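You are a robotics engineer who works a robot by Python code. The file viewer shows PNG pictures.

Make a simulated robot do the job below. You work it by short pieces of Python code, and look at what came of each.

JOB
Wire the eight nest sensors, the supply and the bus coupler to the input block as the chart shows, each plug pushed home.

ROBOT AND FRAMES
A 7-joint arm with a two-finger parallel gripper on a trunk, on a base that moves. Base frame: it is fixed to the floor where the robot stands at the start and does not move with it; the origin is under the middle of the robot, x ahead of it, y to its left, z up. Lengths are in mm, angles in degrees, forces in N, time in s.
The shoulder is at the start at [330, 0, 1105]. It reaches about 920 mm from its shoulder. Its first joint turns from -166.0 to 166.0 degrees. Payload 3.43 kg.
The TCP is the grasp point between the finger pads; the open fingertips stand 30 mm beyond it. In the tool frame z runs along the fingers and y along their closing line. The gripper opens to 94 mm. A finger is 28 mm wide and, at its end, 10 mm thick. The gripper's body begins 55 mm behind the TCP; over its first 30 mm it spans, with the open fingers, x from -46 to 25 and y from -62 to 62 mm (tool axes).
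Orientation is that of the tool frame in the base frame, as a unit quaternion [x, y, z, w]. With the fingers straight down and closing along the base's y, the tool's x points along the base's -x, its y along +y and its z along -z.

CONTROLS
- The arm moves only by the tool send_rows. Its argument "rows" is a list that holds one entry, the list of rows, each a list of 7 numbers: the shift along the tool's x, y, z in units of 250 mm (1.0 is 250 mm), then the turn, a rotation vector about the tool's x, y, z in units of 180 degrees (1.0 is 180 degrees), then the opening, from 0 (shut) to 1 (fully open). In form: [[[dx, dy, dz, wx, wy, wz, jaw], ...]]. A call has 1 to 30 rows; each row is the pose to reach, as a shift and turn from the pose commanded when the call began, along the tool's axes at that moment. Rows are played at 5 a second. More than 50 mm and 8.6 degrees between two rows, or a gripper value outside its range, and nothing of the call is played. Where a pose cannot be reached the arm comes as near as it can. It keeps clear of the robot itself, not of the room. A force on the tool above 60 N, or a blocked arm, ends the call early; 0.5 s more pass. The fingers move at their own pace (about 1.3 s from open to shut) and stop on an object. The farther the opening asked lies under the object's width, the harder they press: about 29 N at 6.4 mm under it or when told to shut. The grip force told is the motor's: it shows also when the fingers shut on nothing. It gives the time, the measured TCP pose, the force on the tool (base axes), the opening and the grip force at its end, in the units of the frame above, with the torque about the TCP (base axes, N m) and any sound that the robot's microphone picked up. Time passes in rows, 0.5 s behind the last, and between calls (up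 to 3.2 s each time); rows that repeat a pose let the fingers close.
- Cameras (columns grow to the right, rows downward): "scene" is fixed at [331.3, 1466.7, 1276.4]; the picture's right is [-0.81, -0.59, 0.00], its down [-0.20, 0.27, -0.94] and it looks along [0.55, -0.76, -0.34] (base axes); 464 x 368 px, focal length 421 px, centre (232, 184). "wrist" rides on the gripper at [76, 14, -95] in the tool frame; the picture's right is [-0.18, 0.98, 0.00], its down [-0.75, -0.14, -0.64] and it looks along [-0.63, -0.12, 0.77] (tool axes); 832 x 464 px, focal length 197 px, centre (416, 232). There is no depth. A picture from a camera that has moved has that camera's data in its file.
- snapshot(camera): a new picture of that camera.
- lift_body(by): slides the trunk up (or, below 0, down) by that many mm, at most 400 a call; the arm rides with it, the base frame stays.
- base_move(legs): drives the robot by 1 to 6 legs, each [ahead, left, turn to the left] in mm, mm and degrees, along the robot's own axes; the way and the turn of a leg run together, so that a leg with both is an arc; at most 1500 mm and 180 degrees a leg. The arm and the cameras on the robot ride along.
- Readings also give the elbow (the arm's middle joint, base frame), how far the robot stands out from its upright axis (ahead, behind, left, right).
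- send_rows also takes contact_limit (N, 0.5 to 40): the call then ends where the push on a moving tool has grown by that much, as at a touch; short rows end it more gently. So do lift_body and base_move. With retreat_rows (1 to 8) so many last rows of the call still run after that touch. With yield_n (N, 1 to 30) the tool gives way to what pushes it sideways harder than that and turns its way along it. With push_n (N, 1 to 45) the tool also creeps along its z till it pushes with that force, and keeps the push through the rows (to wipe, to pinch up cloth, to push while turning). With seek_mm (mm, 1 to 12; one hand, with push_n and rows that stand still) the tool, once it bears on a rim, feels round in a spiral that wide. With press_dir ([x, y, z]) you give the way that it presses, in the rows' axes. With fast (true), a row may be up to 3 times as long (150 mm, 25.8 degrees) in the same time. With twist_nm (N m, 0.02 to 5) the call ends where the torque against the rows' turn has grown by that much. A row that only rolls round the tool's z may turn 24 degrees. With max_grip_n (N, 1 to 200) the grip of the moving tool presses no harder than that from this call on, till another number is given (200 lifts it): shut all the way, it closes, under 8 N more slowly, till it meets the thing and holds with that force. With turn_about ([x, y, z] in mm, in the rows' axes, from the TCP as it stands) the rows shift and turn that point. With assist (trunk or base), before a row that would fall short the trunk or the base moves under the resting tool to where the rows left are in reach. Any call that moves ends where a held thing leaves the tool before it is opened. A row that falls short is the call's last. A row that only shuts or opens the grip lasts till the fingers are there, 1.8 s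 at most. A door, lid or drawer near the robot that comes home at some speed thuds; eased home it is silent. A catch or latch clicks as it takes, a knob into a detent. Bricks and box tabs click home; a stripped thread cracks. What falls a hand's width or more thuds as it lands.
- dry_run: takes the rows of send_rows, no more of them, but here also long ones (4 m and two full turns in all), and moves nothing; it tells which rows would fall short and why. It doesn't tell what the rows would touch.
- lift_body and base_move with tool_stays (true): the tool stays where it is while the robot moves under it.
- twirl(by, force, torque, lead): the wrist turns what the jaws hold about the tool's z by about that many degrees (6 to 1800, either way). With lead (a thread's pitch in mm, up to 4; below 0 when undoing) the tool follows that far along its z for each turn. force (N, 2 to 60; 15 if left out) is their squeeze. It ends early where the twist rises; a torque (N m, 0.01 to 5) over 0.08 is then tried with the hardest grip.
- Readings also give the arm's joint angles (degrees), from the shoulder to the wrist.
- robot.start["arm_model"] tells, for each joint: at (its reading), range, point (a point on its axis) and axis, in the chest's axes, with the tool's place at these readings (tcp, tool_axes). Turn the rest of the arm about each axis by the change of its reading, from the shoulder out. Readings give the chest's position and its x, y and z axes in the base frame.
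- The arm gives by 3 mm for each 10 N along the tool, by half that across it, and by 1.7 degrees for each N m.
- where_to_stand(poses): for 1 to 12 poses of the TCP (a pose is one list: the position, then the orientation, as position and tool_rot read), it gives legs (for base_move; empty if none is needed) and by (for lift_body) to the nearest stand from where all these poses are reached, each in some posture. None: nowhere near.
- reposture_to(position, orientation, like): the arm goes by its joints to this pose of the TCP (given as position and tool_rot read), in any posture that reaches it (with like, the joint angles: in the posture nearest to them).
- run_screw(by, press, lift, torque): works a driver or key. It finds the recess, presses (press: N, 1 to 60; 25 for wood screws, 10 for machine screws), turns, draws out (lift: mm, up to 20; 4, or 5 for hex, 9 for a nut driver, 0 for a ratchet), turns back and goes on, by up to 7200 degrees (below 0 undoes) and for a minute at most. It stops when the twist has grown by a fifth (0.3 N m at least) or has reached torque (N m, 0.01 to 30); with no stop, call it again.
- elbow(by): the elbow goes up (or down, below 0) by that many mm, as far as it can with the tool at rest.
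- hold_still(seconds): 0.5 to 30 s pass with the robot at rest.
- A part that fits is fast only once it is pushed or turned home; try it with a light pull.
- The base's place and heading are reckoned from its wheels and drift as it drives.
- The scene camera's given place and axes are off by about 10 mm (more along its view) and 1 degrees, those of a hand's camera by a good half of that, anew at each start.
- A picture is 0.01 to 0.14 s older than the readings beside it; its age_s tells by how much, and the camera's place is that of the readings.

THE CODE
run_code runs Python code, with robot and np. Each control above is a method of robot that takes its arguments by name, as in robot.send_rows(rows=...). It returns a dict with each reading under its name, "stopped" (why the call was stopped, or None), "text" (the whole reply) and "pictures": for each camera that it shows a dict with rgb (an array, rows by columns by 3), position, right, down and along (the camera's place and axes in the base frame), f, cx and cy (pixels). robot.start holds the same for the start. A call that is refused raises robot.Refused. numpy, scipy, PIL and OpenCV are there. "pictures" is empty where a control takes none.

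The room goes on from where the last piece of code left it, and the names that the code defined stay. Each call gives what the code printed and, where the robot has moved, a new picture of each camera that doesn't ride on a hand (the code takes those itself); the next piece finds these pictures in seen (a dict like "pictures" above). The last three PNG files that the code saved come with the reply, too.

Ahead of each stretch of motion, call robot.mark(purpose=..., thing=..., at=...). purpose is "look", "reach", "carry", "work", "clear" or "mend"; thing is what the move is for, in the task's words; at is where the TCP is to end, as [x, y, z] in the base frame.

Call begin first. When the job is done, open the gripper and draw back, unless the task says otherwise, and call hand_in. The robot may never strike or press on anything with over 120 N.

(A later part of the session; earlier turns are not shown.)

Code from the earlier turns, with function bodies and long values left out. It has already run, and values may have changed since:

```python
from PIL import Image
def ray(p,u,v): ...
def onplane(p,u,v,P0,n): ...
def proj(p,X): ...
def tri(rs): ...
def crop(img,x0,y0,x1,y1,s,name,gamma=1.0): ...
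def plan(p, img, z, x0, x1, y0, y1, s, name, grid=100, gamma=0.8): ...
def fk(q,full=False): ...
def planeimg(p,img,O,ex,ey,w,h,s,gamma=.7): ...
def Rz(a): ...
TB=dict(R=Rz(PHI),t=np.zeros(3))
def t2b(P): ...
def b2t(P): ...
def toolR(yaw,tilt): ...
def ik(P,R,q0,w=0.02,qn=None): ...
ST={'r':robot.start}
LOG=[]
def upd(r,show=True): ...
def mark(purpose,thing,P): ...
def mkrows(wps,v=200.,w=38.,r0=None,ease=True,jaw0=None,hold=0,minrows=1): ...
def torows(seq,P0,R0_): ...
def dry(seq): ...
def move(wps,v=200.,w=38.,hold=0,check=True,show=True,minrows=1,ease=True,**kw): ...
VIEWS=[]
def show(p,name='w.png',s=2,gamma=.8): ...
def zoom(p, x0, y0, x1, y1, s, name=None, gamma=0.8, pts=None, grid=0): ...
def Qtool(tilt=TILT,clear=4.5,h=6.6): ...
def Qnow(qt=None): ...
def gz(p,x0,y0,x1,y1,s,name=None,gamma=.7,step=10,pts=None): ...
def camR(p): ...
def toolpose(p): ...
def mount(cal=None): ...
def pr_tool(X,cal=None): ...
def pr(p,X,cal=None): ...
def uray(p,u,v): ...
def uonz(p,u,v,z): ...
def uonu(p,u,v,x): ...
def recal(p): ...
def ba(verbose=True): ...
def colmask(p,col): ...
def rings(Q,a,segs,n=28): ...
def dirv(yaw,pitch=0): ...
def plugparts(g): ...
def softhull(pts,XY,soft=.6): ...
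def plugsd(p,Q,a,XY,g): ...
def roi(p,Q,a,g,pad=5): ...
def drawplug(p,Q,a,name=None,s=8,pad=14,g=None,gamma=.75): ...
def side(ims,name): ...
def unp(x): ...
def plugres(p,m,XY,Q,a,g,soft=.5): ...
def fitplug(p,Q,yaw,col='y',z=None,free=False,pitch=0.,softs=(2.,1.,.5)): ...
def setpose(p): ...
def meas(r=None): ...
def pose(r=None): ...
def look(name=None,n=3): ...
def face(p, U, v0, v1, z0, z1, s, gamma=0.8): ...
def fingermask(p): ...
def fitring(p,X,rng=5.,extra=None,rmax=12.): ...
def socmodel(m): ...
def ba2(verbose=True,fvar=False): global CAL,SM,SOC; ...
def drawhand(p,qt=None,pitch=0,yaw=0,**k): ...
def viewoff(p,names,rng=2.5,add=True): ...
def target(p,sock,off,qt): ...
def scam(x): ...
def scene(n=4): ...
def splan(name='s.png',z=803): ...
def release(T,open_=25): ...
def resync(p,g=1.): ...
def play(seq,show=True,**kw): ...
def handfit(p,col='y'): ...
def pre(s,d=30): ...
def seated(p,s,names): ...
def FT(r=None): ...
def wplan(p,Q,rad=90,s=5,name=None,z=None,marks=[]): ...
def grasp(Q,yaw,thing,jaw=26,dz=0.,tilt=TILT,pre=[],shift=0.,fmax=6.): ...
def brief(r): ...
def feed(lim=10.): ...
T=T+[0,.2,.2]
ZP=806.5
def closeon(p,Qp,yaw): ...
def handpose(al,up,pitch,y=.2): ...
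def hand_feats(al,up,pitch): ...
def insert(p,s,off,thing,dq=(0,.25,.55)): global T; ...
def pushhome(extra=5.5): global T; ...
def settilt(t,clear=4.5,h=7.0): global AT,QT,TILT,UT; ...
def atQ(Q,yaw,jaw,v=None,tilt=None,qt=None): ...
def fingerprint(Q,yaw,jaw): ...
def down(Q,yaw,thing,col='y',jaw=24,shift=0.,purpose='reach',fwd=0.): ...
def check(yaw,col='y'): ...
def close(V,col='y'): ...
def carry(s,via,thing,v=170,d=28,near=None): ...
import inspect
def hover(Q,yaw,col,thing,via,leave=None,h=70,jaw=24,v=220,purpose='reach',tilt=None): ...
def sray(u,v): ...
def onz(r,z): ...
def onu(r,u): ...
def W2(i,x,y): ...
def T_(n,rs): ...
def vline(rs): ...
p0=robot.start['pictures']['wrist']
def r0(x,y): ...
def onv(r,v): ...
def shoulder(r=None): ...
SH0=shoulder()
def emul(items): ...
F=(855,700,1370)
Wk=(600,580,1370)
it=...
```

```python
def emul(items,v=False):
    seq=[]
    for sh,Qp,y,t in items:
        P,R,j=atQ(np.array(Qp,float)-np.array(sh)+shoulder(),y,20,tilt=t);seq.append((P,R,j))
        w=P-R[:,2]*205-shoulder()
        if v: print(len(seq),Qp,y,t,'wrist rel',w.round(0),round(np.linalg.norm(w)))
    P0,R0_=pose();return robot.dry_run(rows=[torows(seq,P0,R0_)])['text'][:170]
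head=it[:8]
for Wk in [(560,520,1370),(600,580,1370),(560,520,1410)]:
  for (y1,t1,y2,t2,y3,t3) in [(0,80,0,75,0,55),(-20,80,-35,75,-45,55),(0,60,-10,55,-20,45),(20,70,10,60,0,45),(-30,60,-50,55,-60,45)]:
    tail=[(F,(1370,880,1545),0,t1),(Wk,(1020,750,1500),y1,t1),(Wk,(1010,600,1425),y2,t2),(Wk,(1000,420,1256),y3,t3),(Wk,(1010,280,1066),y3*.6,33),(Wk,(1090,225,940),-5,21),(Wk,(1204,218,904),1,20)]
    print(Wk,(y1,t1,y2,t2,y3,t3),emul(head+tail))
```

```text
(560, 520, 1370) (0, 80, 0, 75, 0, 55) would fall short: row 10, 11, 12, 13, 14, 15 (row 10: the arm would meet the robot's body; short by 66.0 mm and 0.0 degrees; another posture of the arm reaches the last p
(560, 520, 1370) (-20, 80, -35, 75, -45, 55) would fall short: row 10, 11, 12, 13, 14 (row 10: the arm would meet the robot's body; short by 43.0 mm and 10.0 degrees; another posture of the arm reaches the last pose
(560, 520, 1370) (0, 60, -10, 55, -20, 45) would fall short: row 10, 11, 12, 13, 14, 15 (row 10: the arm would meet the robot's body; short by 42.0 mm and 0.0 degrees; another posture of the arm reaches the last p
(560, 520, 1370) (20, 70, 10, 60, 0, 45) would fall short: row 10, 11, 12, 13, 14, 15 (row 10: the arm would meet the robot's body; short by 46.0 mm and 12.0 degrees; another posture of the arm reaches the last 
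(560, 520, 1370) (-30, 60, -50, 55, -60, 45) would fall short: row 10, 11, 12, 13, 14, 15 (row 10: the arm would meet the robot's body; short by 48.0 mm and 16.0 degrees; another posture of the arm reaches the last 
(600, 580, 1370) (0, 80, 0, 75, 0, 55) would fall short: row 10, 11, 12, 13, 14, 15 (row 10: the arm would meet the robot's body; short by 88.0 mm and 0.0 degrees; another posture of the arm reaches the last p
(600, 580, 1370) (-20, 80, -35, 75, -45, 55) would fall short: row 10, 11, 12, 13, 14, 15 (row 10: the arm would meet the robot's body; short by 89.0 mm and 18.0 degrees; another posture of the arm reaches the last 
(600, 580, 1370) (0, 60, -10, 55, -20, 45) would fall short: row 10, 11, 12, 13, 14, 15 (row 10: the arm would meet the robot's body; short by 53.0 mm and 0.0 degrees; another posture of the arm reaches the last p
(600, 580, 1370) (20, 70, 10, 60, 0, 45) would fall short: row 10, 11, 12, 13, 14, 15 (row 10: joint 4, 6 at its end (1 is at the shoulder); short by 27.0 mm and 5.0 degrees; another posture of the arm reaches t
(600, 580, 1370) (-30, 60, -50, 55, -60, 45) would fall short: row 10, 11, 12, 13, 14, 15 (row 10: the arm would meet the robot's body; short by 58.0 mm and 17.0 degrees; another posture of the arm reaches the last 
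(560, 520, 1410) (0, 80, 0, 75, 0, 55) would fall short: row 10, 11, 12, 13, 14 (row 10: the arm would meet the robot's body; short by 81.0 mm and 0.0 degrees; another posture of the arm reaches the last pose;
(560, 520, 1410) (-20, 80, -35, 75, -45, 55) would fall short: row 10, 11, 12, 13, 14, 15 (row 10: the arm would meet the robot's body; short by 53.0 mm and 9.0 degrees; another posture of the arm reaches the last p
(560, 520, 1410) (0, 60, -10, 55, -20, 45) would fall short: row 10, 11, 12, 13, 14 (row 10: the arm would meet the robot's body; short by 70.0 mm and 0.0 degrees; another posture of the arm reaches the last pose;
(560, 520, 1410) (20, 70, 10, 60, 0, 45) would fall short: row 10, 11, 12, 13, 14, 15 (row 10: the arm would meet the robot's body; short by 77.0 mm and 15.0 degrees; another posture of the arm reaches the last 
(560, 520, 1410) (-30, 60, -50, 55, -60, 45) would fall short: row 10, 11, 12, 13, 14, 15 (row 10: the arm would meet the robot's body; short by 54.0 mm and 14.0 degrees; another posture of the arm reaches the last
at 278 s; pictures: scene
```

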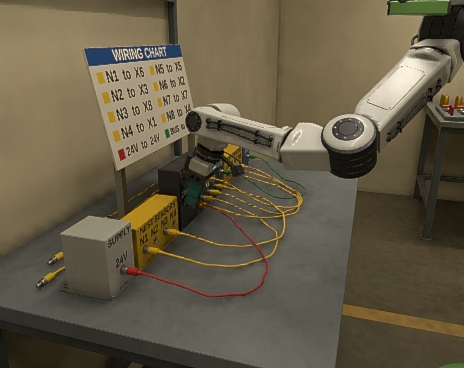

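```python
Z0=(0,0,0)
base_=head+[(F,(1370,880,1545),0,80)]
import re
for z in (175,100,0,-100):
  for y_,t_ in [(0,80),(-45,70)]:
    print('z',z,'yaw',y_,'tilt',t_)
    for v in (400,300,200,100,0,-100,-200):
        s=''
        for u in (300,350,400,450,500,550):
            t=emul(base_+[(Z0,(max(u,500),180,z),0,80),(Z0,(u,v,z),y_,t_)])
            s+=' ok ' if 'every row' in t else (' B%s'%re.search(r'short by (\d+)',t).group(1) if 'body' in t else ' J%s'%re.search(r'short by (\d+)',t).group(1)).ljust(4)
        print('  v',str(v).rjust(4),s)
```

```text
z 175 yaw 0 tilt 80
  v  400  B298 B267 B242 B225 B219 ok 
  v  300  B235 B193 B157 B130 B119 ok 
  v  200  B203 B153 B104 B56 B20 ok 
  v  100  B218 B172 J62 J15 ok  ok 
  v    0  J201 J163 J123 J70 ok  ok 
  v -100  J269 J234 J196 J136 ok  ok 
  v -200  J345 J312 J275 J192 ok  ok 
z 175 yaw -45 tilt 70
  v  400  B312 B284 B263 B250 B246 B129
  v  300  B242 B204 B173 B153 B147 B77
  v  200  B198 B150 B104 B63 B48 B23
  v  100  B200 B152 B107 B69 B54 B22
  v    0  B247 B210 B179 B141 B74 B39
  v -100  B294 B173 B134 B89 B19 ok 
  v -200  J290 J238 ok  ok  ok  ok 
z 100 yaw 0 tilt 80
  v  400  B284 B250 B219 ok  ok  ok 
  v  300  B222 B180 B142 B106 ok  ok 
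  v  200  B188 B140 B91 B42 ok  ok 
  v  100  B196 B147 J92 J51 ok  ok 
  v    0  J232 J195 J160 J124 ok  ok 
  v -100  J303 J271 J241 J206 ok  ok 
  v -200  J382 J355 J328 J294 ok  ok 
z 100 yaw -45 tilt 70
  v  400  B295 B225 B200 B181 B165 B88
  v  300  B229 B158 B130 B108 B95 B63
  v  200  B187 B139 B74 B42 B30 B19
  v  100  B187 B139 B93 B42 B29 B17
  v    0  B228 B189 B149 B85 B62 B19
  v -100  B287 J242 J199 J107 ok  ok 
  v -200  J350 J321 J291 J245 ok  ok 
z 0 yaw 0 tilt 80
  v  400  B188 B135 ok  ok  ok  ok 
  v  300  J188 J133 B43 ok  ok  ok 
  v  200  J172 J121 J71 J18 ok  ok 
  v  100  J188 J142 J97 J18 ok  ok 
  v    0  J236 J197 J121 J90 ok  ok 
  v -100  J266 J234 J206 J175 ok  ok 
  v -200  J343 J323 J292 J271 ok  ok 
z 0 yaw -45 tilt 70
  v  400  B245 B213 B183 B152 B42 B9 
  v  300  B188 B151 B120 B94 B70 ok 
  v  200  J154 B108 B69 B37 B22 B5 
  v  100  J171 J122 B69 B38 B22 B3 
  v    0  J218 J179 J144 J99 B32 ok 
  v -100  J286 J255 J228 J199 ok  ok 
  v -200  J366 J339 J315 J289 J232 ok 
z -100 yaw 0 tilt 80
  v  400  ok  ok  ok  ok  ok  ok 
  v  300  ok  ok  ok  ok  ok  ok 
  v  200  ok  ok  ok  ok  ok  ok 
  v  100  J114 J72 J37 ok  ok  ok 
  v    0  J176 J146 J108 J67 ok  ok 
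  v -100  J252 J221 J192 J151 ok  ok 
  v -200  J329 J302 J276 J236 ok  ok 
z -100 yaw -45 tilt 70
  v  400  ok  ok  ok  ok  ok  ok 
  v  300  ok  ok  ok  ok  ok  ok 
  v  200  ok  ok  ok  ok  ok  ok 
  v  100  ok  ok  ok  ok  ok  ok 
  v    0  ok  ok  ok  ok  ok  ok 
  v -100  J144 J71 ok  ok  ok  ok 
  v -200  J244 J198 ok  ok  ok  ok
at 278 s; pictures: scene
```

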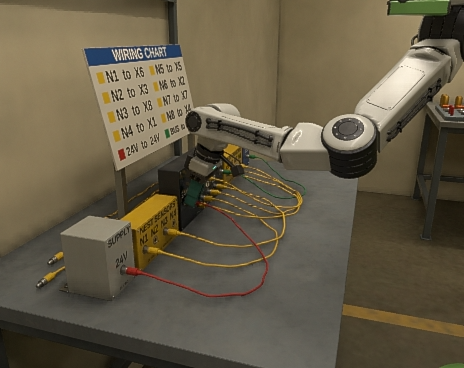

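```python
for F,Wk in [((865,580,1385),(535,510,1385)),((860,600,1390),(530,500,1390)),((860,620,1380),(530,480,1380))]:
  d=np.array(Wk)-np.array(F);hv=765-d[1]
  it=[(SH0,(1130,380,930),5,20),(SH0,(1030,430,925),60,20),(F,(1365,715,950),92,20),(F,(1365,725,806),92,20),
  (F,(1370,755,880),92,25),(F,(1390,810,1100),80,48),(F,(1405,820,1330),45,68),(F,(1412,hv,1520),10,78),
  (Wk,(1060,740,1490),0,76),(Wk,(1040,600,1420),-8,70),(Wk,(1010,420,1256),-25,52),(Wk,(1010,280,1066),-25,33),(Wk,(1090,225,940),-6,21),(Wk,(1204,218,904),1,20),
  (Wk,(1000,500,960),50,20),(Wk,(1020,740,806),80,20),(Wk,(1197,548,844),1,20)]
  print(F,Wk,emul(it))
  print('  B2',emul(it[:3]+[(F,(1410,643,900),95,20),(F,(1410,643,806),95,20)]+it[4:8]))
```

```text
(865, 580, 1385) (535, 510, 1385) every row is in reach
  B2 every row is in reach
(860, 600, 1390) (530, 500, 1390) every row is in reach
  B2 every row is in reach
(860, 620, 1380) (530, 480, 1380) every row is in reach
  B2 every row is in reach
at 278 s; pictures: scene
```

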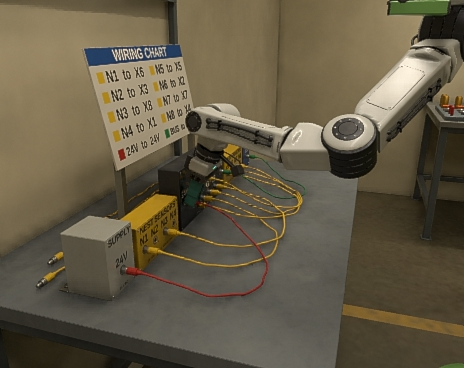

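```python
def sync(): ST['cmd']=meas()
def go_base(du,dv,turn=0.,**kw):
    h=np.radians(ST['r']['robot x, y, heading'][2]);d=TB['R']@np.array([du,dv,0.])
    leg=[float(d[0]*np.cos(h)+d[1]*np.sin(h)),float(-d[0]*np.sin(h)+d[1]*np.cos(h)),float(turn)]
    r=upd(robot.base_move(legs=[leg],**kw));sync();print('shoulder',shoulder().round(1),'heading',r['robot x, y, heading']);return r
mark('clear','red plug in the input block',pose()[0]-pose()[1][:,2]*45)
w0=release(T)
wps=w0+[atQ([1110,395,930],15,26),atQ([1030,440,918],62,26)]
mark('reach','rear yellow cable for X3',atQ([1365,715,880],92,26)[0])
r=move(wps,v=220)
r=upd(robot.lift_body(by=100));sync();print(shoulder())
sh=shoulder();r=go_base(860-sh[0],560-sh[1])
V=look('backL');show(V);S=scene();plan(S,S['img'],806,1000,1520,200,900,2,'s.png');print(b2t(r['elbow']).round())
```

```text
t 279.0 Q [1203.   380.2  875.7] F [-0.2  0.2 -0.5] M [ 0.01 -0.03  0.  ] w 24.9 ff 0.0 q [-62, 56, 79, 85, -49, -77, -19] stop: None 
t 281.9 Q [1029.3  440.2  919.7] F [ 0.7  0.8 -0.5] M [-0.03  0.01 -0.03] w 26.9 ff 0.1 q [-79, 57, 87, 116, -40, -107, -87] stop: None 
t 283.6 Q [1030.5  440.6 1019.3] F [-0.2 -0.5  0.9] M [-0.   -0.04  0.01] w 26.9 ff 0.1 q [-79, 56, 87, 116, -39, -107, -87] stop: None 
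[ 624.42572347  247.88861586 1386.1       ]
t 286.3 Q [1259.9  754.4 1017.1] F [0.9 0.1 0.3] M [-0.    0.02 -0.04] w 26.9 ff 0.1 q [-79, 56, 87, 116, -39, -107, -87] stop: None 
shoulder [ 855.6  561.2 1386.2] heading [335.1, 692.1, 18.4]
view 86 cam-cmd [-0.6 -2.1  0.8] [-0.04  0.01 -0.07] read-cmd [0. 0. 0.]
[ 948.  859. 1184.]
at 286 s; pictures: scene, w.png, s.png
```

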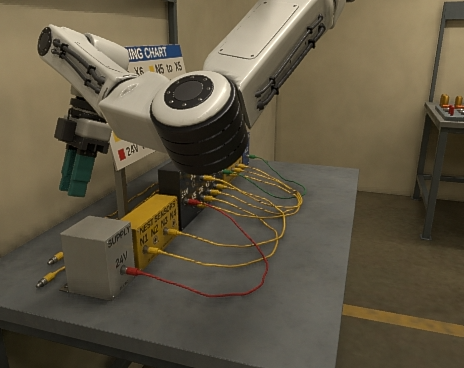

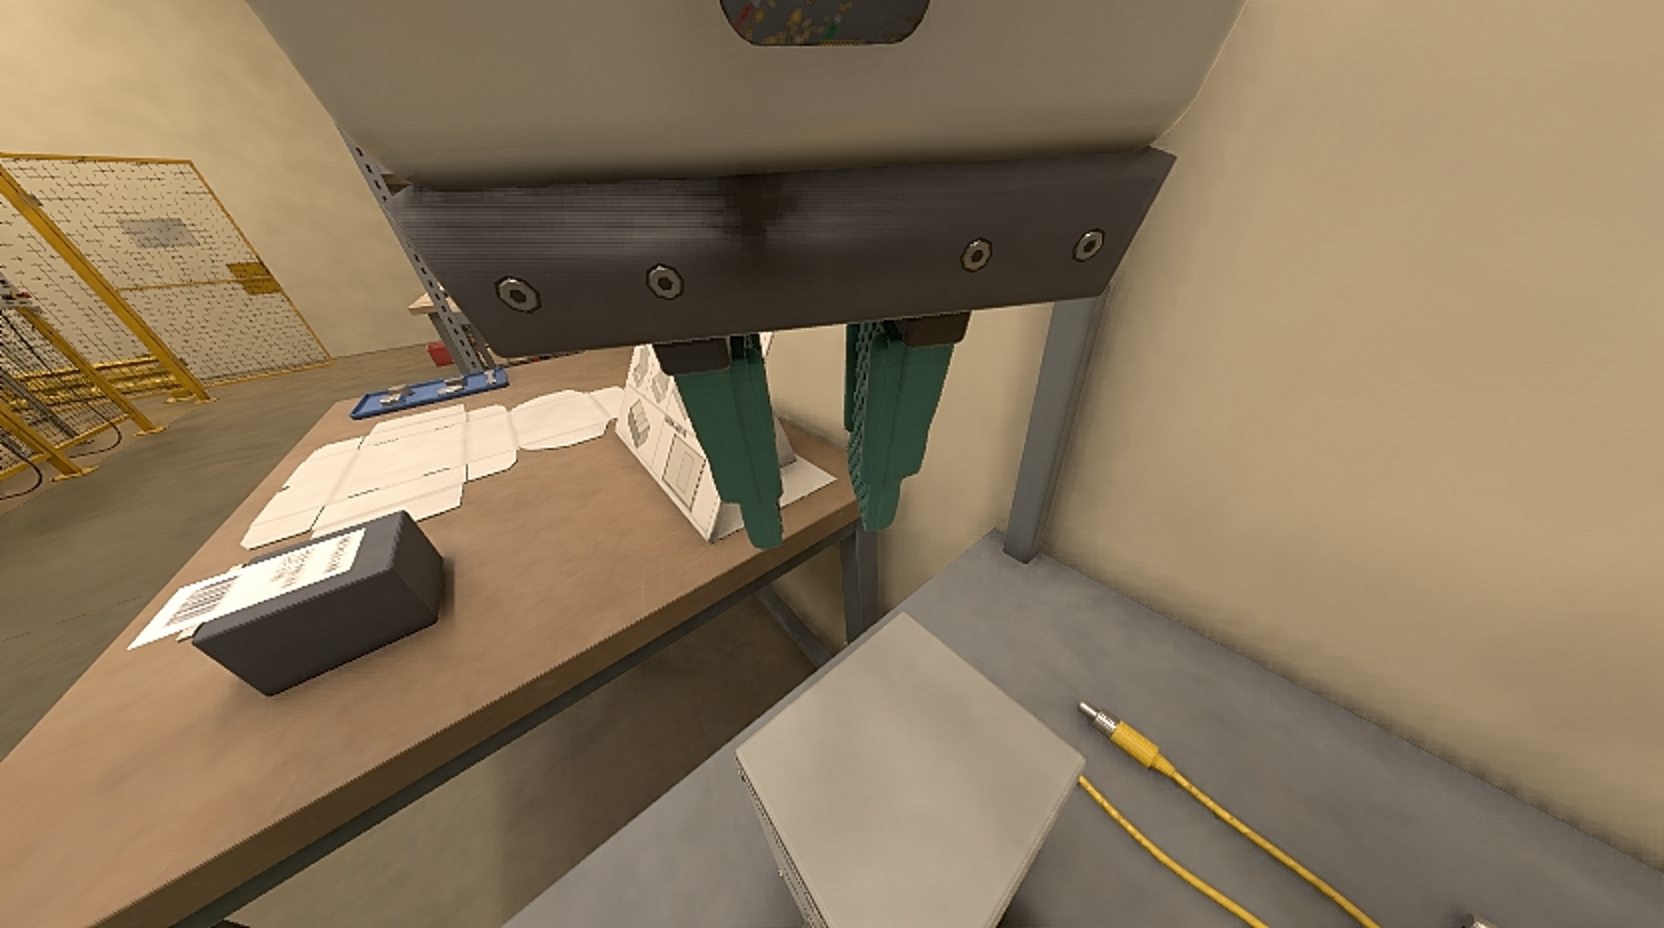

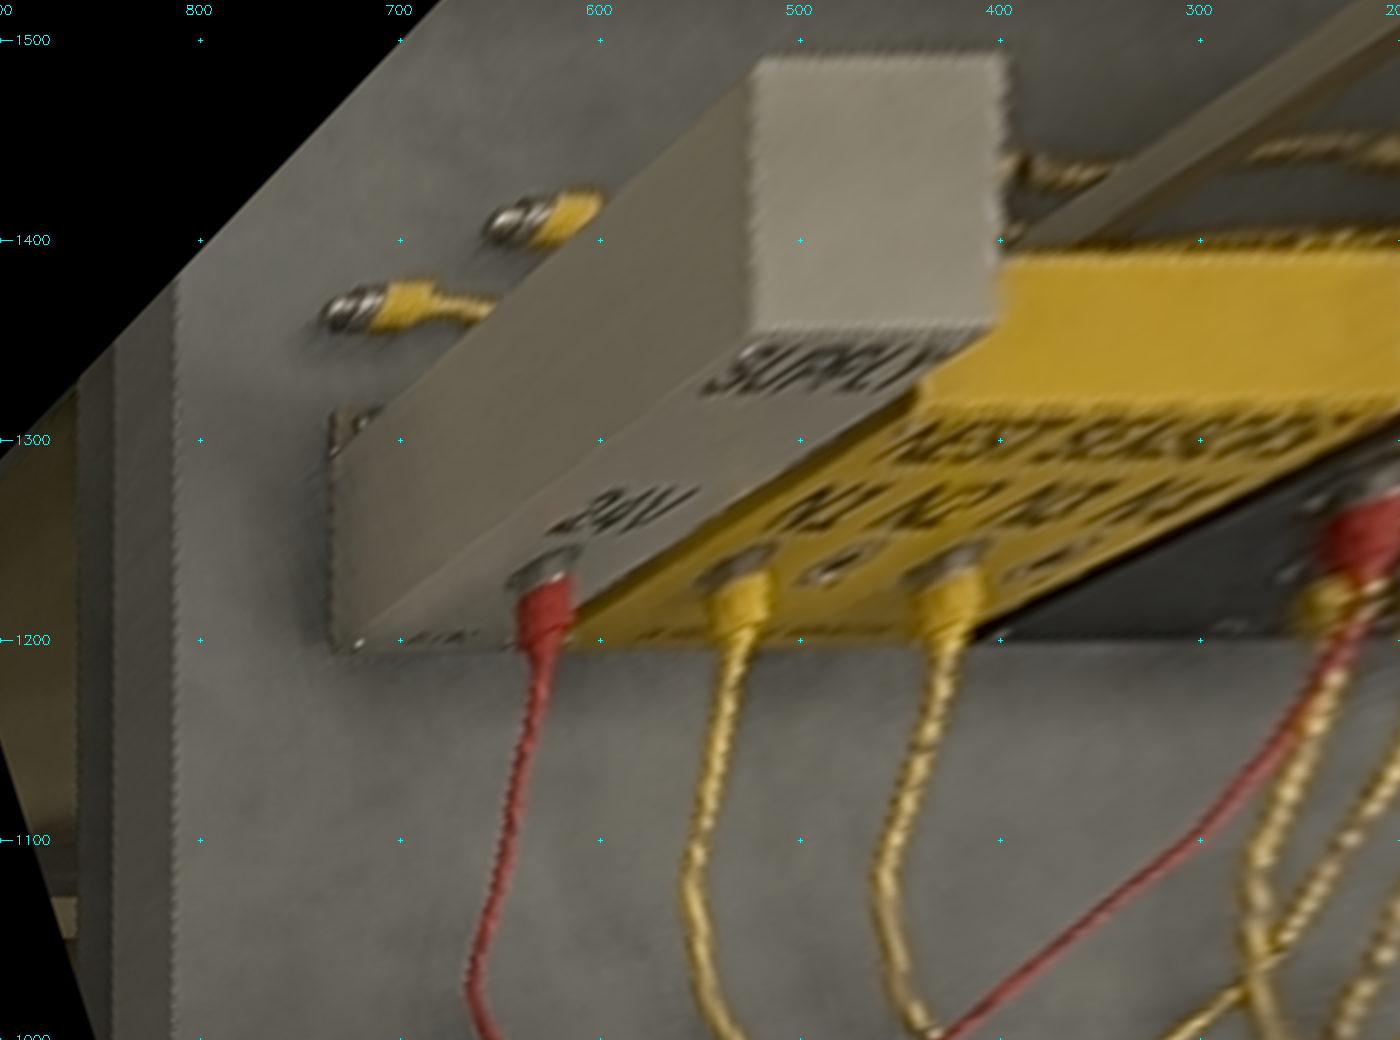

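```python
i=V['id']
for z in (929,):print([onz(W2(i,*p),z).round(1) for p in[(903,611),(1084,761),(736,751)]])
Q2,y2,_=fitplug(V,onz(W2(i,1098,717),806.5),95,'y',softs=(4.,2.,1.,.5))
print('B3L tip',onz(W2(i,1468,920),808).round(), 'upright',[onz(W2(i,*p),799.5).round() for p in[(1003,551),(1027,563),(1040,552),(995,529)]])
wplan(V,np.array([1400,600,803]),170,3,name='a.png') if 'name' in inspect.signature(wplan).parameters else side([wplan(V,np.array([1400,600,803]),170,3)],'a.png')
# gripper body's half width from the wrist picture
cp,cr=mount()
def trayx(x,y,X):
    d=cr@np.array([(416-x/2)/196.7,(232-y/2)/196.7,1]);return cp+d*(X-cp[0])/d[0]
print('plate',[trayx(*p,22).round(1) for p in[(497,357),(1105,294),(381,205),(1177,156)]],'body',[trayx(*p,25).round(1) for p in[(400,178),(1165,135),(245,0),(1245,0)]])
```

```text
[array([1292.6,  731.6,  929. ]), array([1293.9,  644. ,  929. ]), array([1196.3,  728.8,  929. ])]
plug [1403.   653.   806.5] yaw 88.5 pitch 0.0 rms 0.100
B3L tip [1435.  509.  808.] upright [array([1504.,  785.,  800.]), array([1507.,  760.,  800.]), array([1531.,  759.,  800.]), array([1529.,  810.,  800.])]
plate [array([ 22. ,  48.6, -54.7]), array([ 22. , -49.1, -54.8]), array([ 22. ,  48.4, -73.9]), array([ 22. , -48.4, -74.2])] body [array([ 25. ,  43. , -76.9]), array([ 25. , -41.9, -77.2]), array([ 25. ,  44.9, -88.2]), array([ 25. , -43.3, -87.9])]
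at 286 s; pictures: a.png
```

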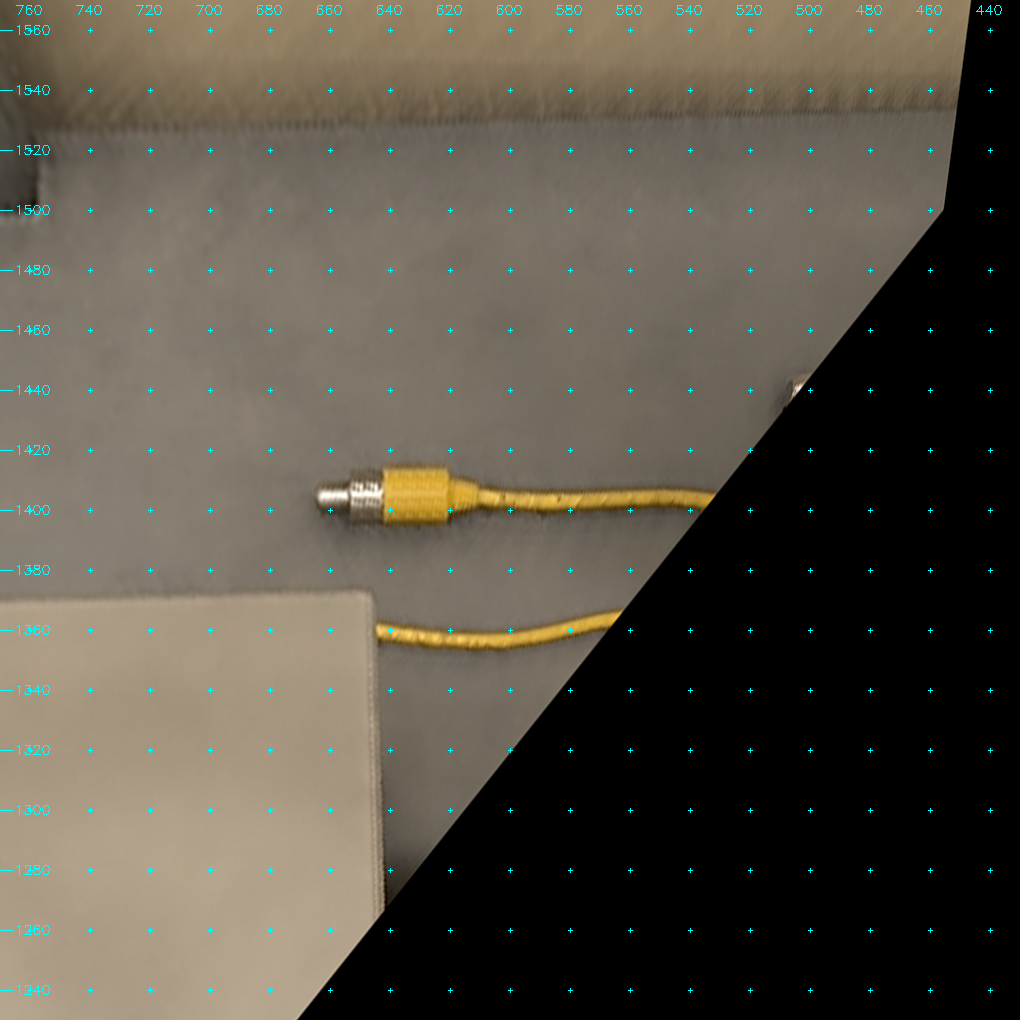

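```python
V,Q,yaw=hover(np.array([1361,728,ZP]),90,'y','rear yellow plug for X3',via=[([1350,724,975],84)],jaw=24,v=170)
print(b2t(ST['r']['elbow']).round(),[onz(uray(V,*p),929).round() for p in []])
```

```text
t 289.1 Q [1360.7  719.3  879.4] F [ 0.  -0.9 -0.8] M [ 0.02 -0.01  0.01] w 26.9 ff 0.0 q [-51, 52, 81, 74, -32, -94, -110] stop: None 
view 87 cam-cmd [-0.2  0.3  2.7] [ 0.14  0.3  -0.3 ] read-cmd [-0.4  1.3  2.9]
plug [1358.7  736.2  806.5] yaw 92.7 pitch 0.0 rms 0.088
[1066.  766. 1161.] []
at 289 s; pictures: scene, w.png, s.png, a.png
```

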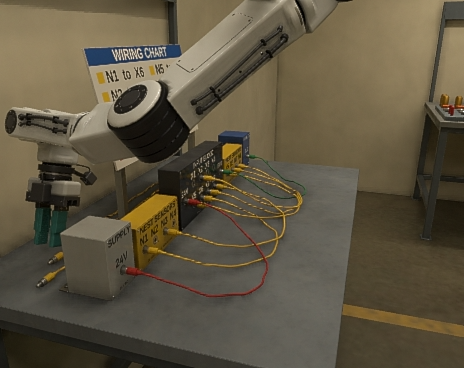

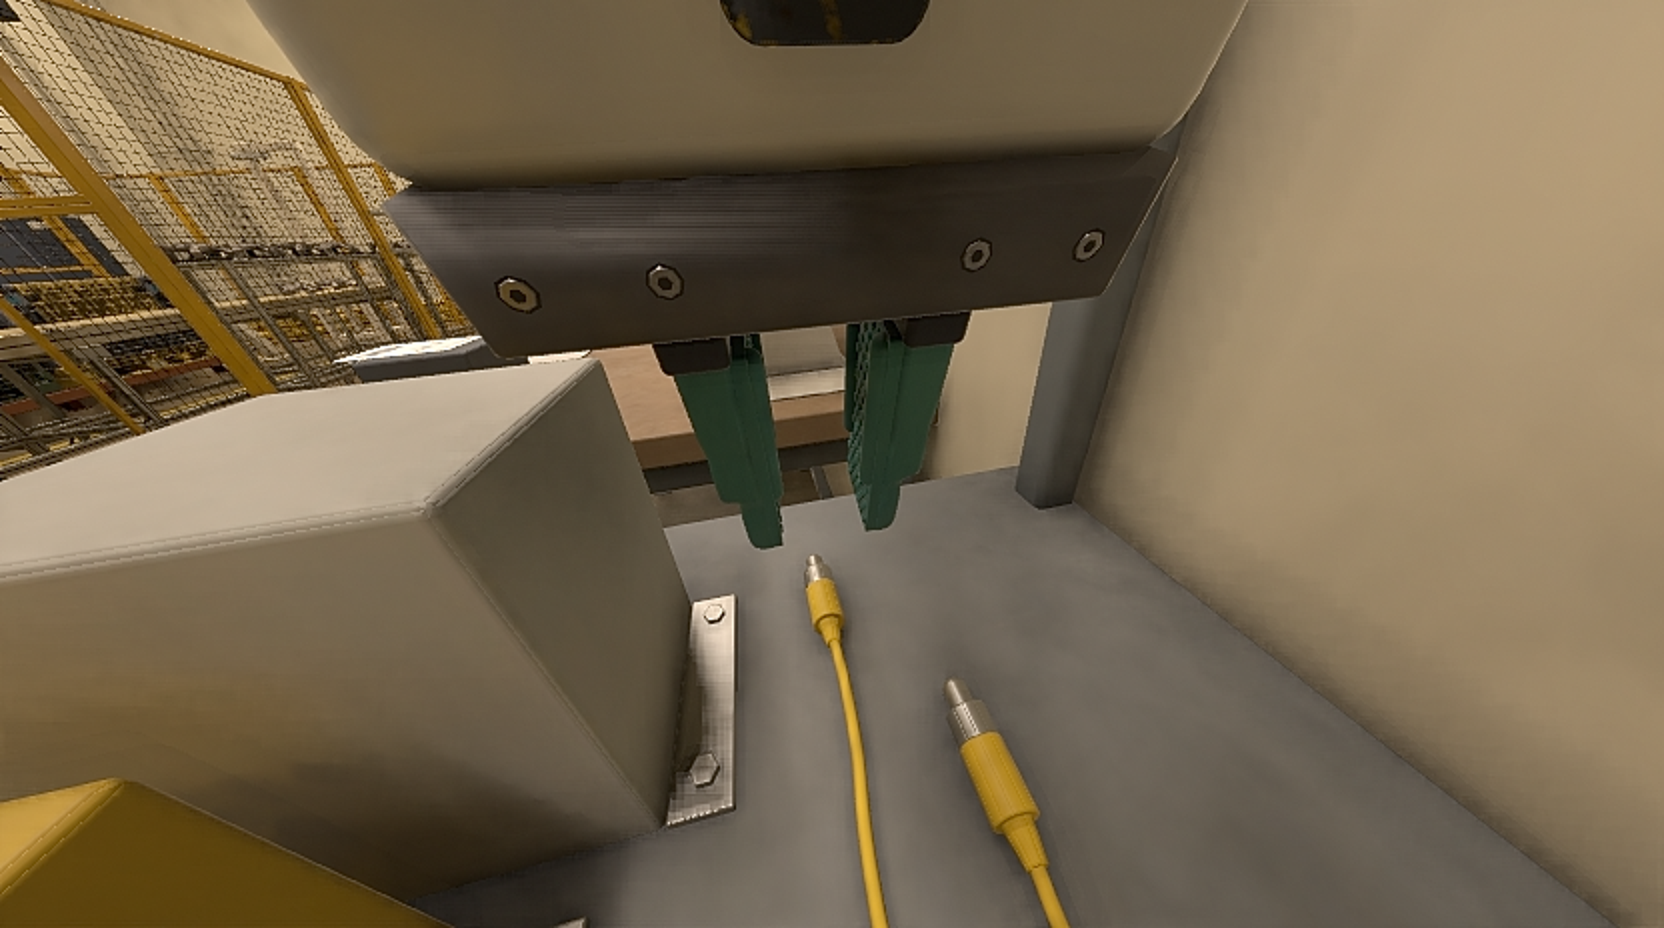

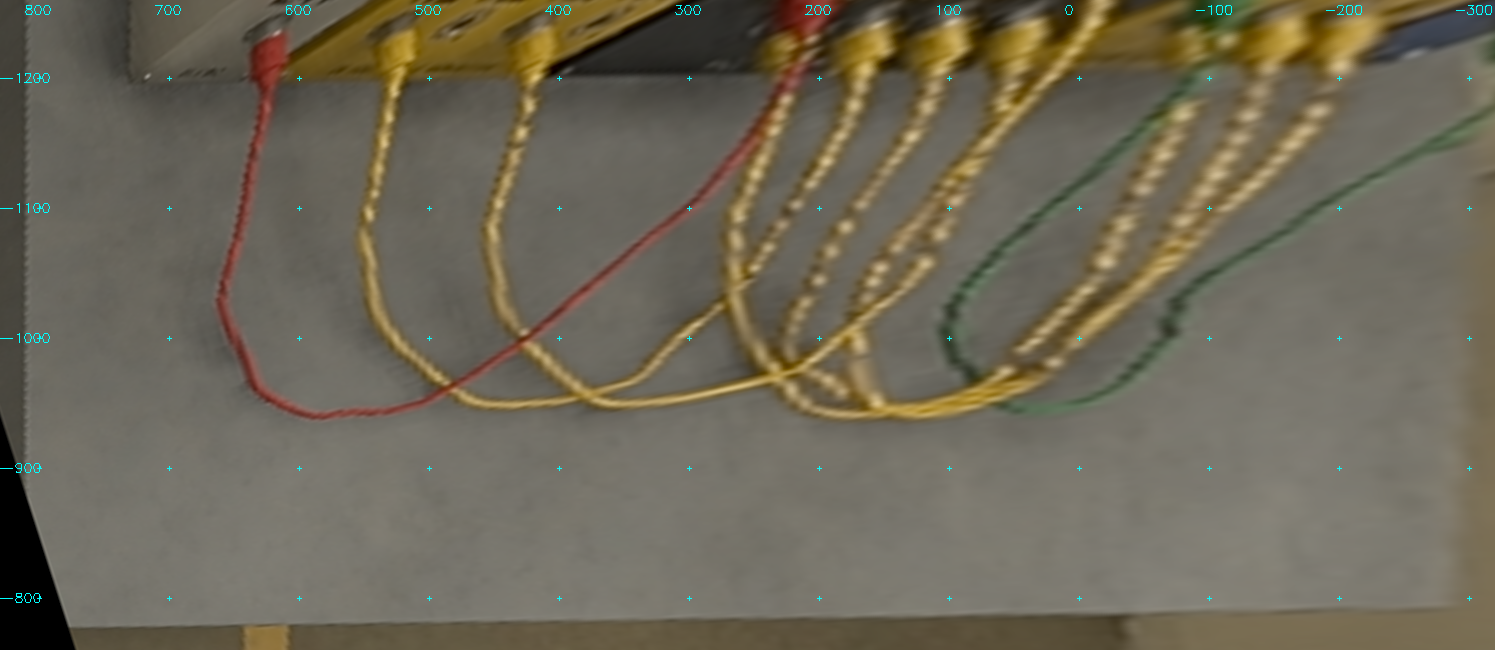

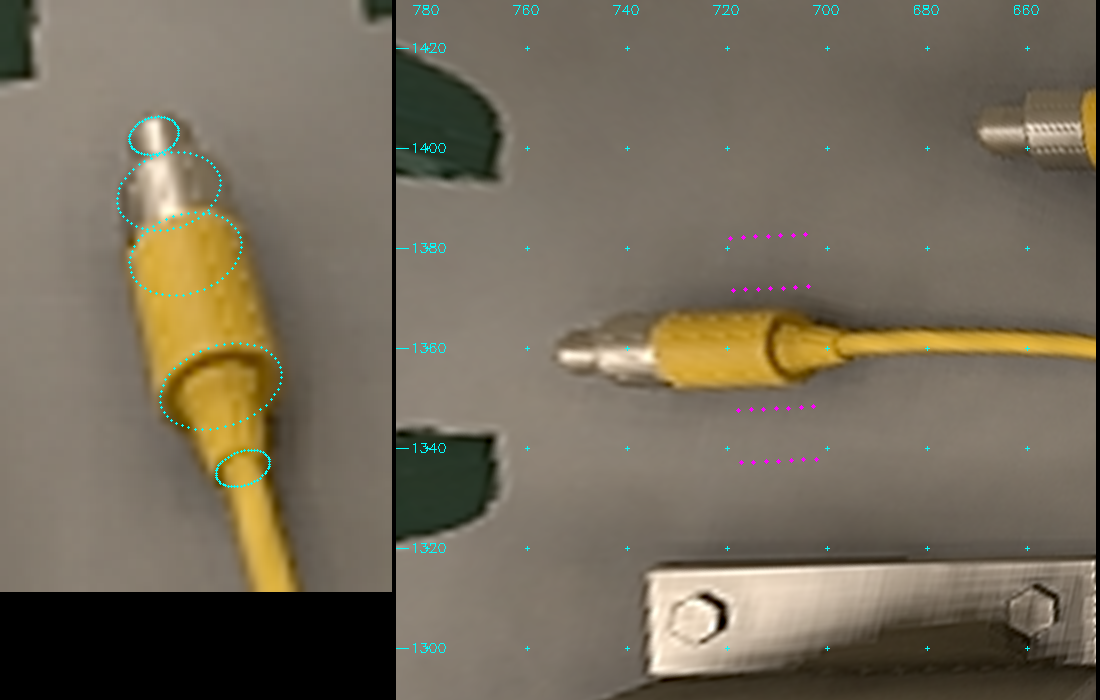

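```python
V=down(Q,yaw,'rear yellow plug for X3','y',jaw=23)
ok=False
if V['fit'][2]<7 and np.linalg.norm(FT()[:2])<4: ok,Wg=close(V);print(ok)
show(Wg)
```

```text
t 291.1 Q [1359.6  734.2  807.3] F [-3.   0.8  7.1] M [-0.04  0.04  0.02] w 22.7 ff 0.1 q [-47, 48, 80, 60, -29, -84, -110] stop: None {'mean force': [-2.28, 0.04, 7.1]}
view 88 cam-cmd [-0.6 -3.   0.2] [-0.06  0.09  0.38] read-cmd [ 1.2 -1.9  1.8]
plug [1357.8  733.   805.7] yaw 92.5 pitch 0.0 rms 0.075
Fz 7.1  plug along -0.1 left 0.0 dyaw -0.3
at 291 s; pictures: scene, w.png
```

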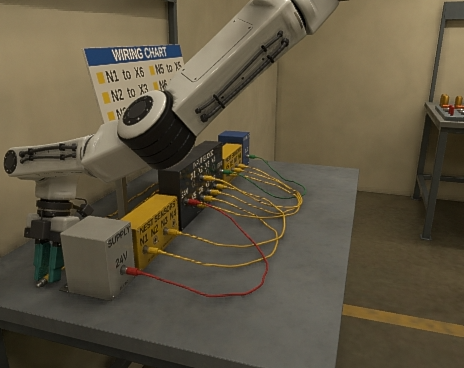

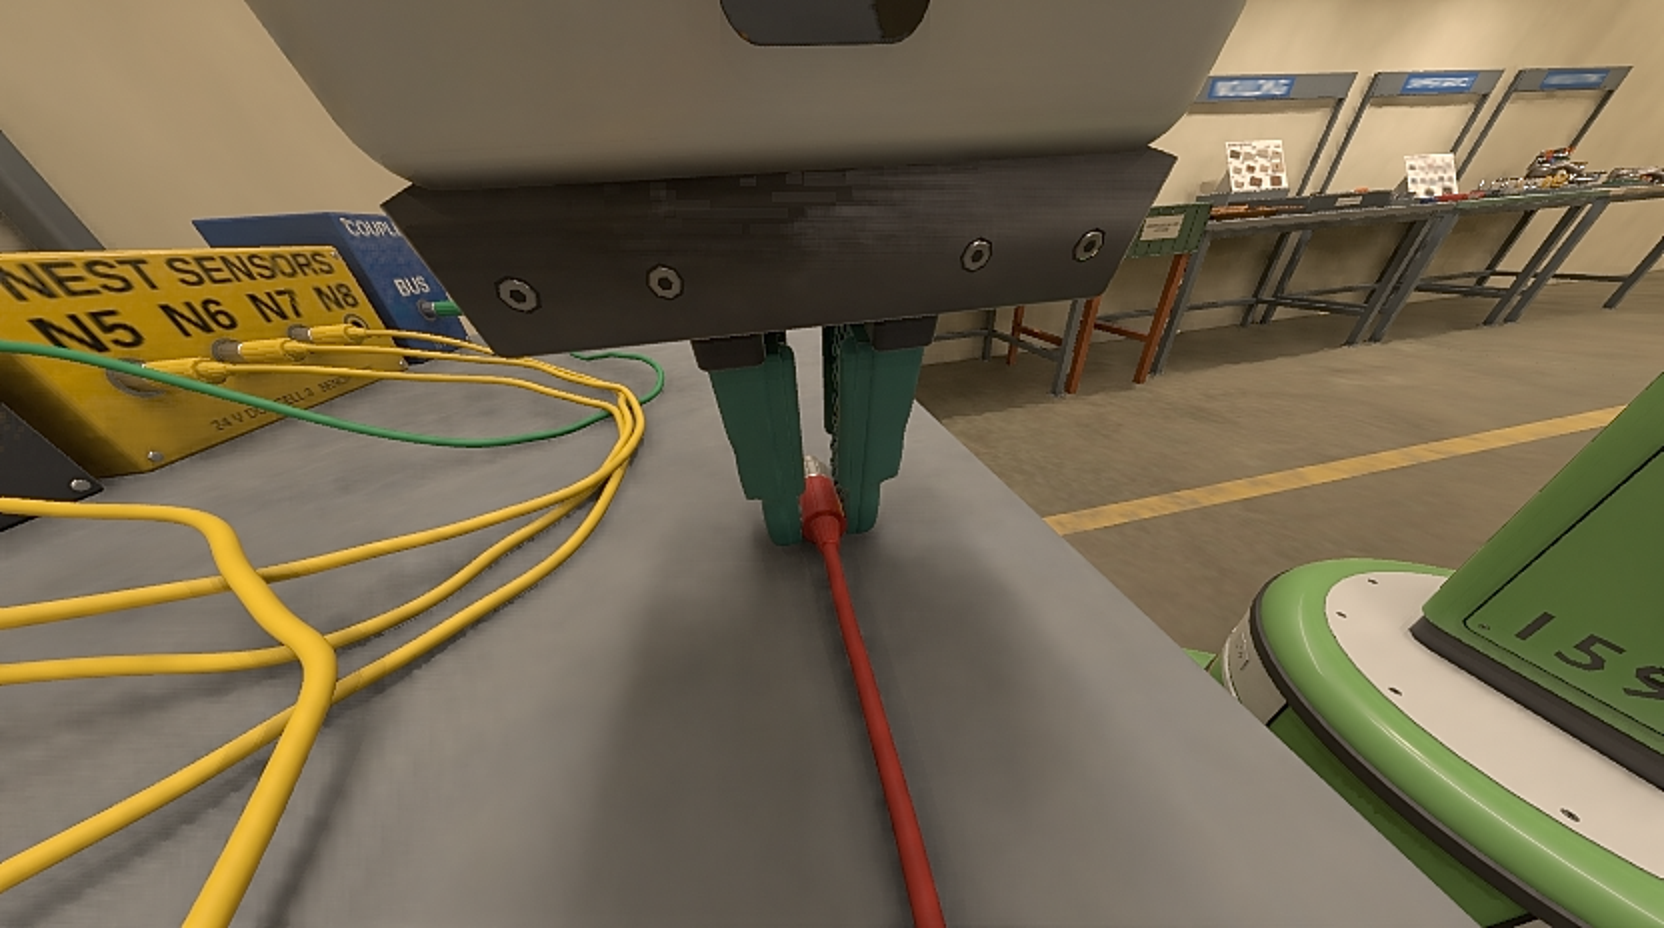

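```python
ok,Wg=close(V);print(ok);show(Wg)
```

```text
t 292.4 Q [1359.8  733.8  807.3] F [-2.1 -0.1  4.7] M [-0.    0.13 -0.05] w 13.9 ff 28.9 q [-48, 48, 80, 61, -29, -84, -109] stop: None {'mean force': [-1.86, -1.0, 4.33]}
view 89 cam-cmd [ 1.8 -3.2  0.8] [-0.13 -0.05  0.19] read-cmd [ 1.2 -2.2  1.3]
True
at 292 s; pictures: scene, g.png, w.png
```

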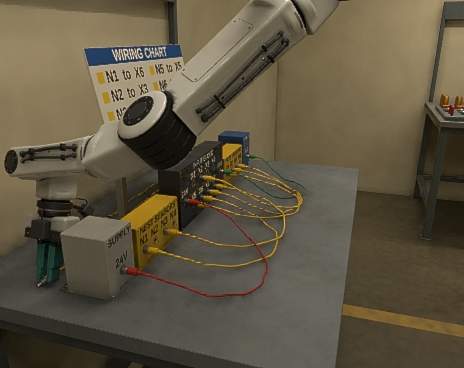

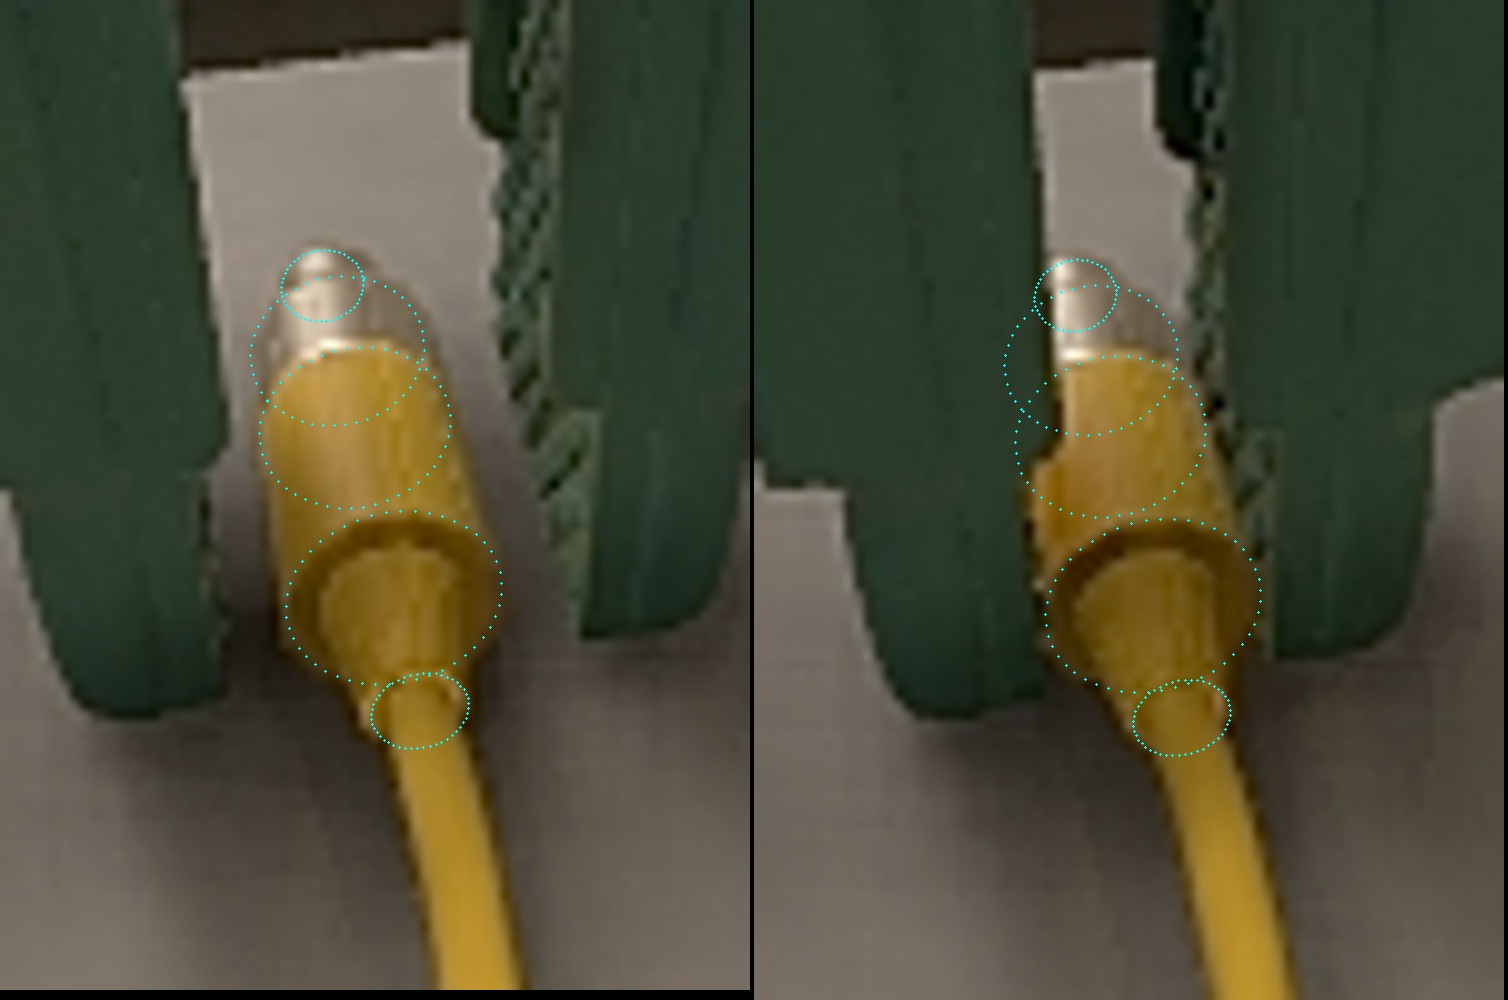

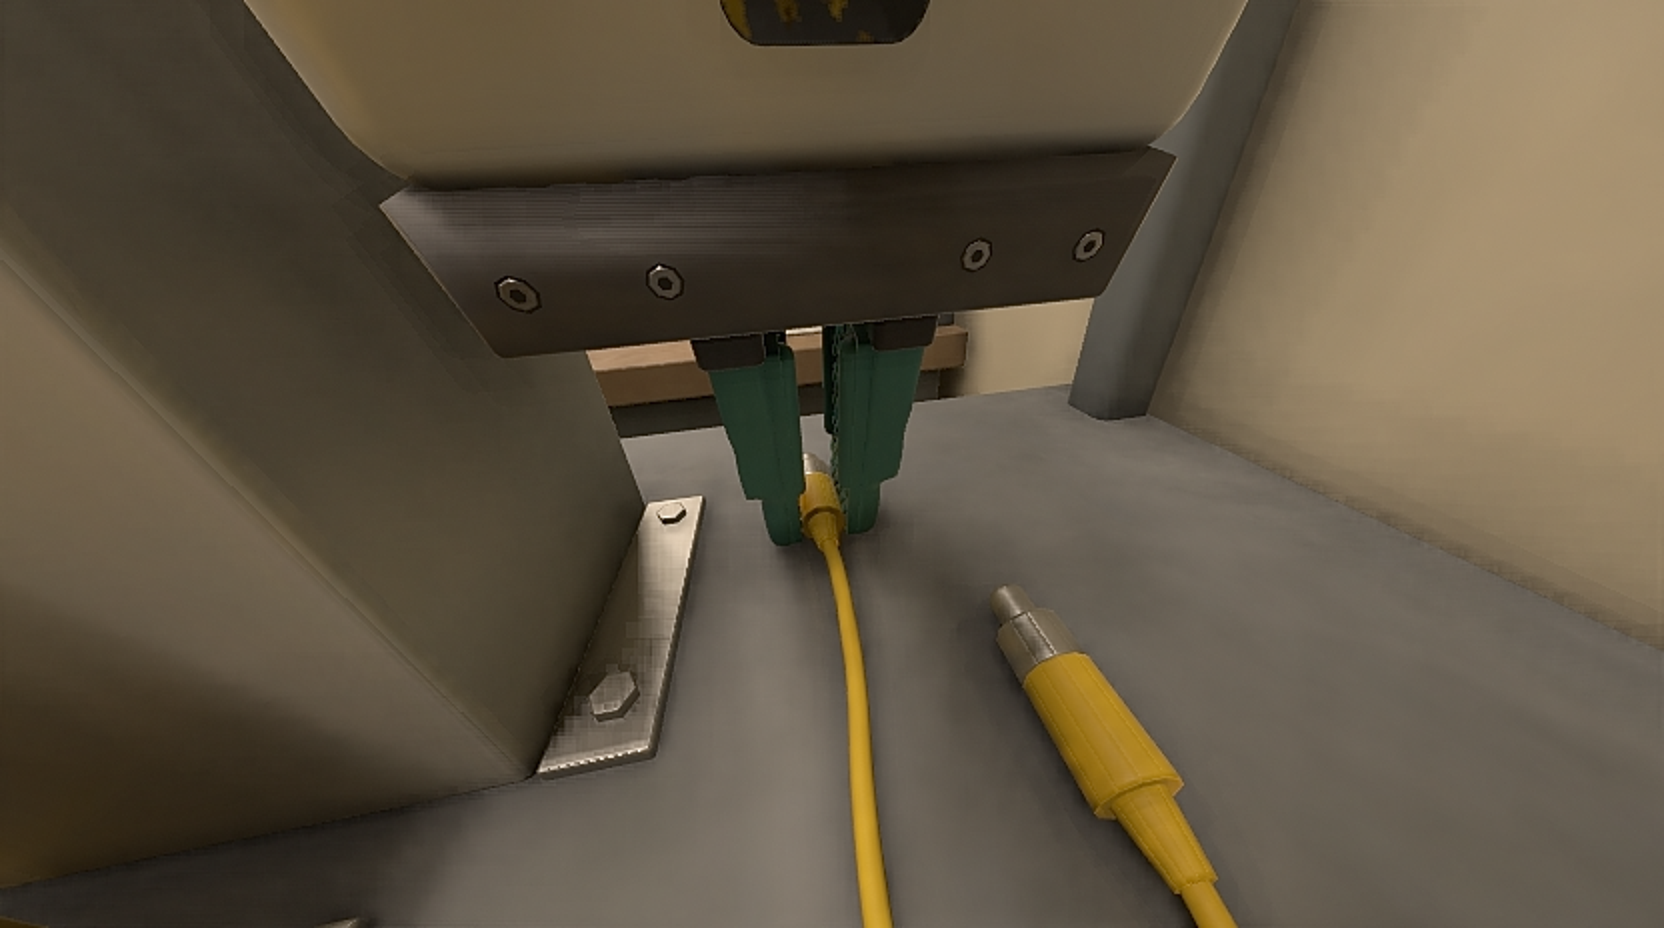

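```python
a=np.clip(robot.start['pictures']['scene']['rgb'][0:60,0:230].astype(float),0,255);a=(255*(a/255)**.6).astype(np.uint8)
Image.fromarray(a).resize((1380,360),Image.BICUBIC).save('a.png')
gz(VIEWS[38],0,0,200,110,7,'b.png')
def onv(r,v): o,d=r;return o+d*(v-o[1])/d[1]
print(onv(sray(172,2),-262).round(),onu(sray(100,0),1520).round(),onu(sray(0,0),1520).round())
print([onu(uray(VIEWS[38],*p),1510).round() for p in[(30,4),(120,12),(60,45)]])
```

```text
[1521. -262. 1408.] [1520.  197. 1380.] [1520.  551. 1354.]
[array([1510.,  726., 1397.]), array([1510.,  590., 1386.]), array([1510.,  722., 1339.])]
at 292 s; pictures: a.png, b.png
```

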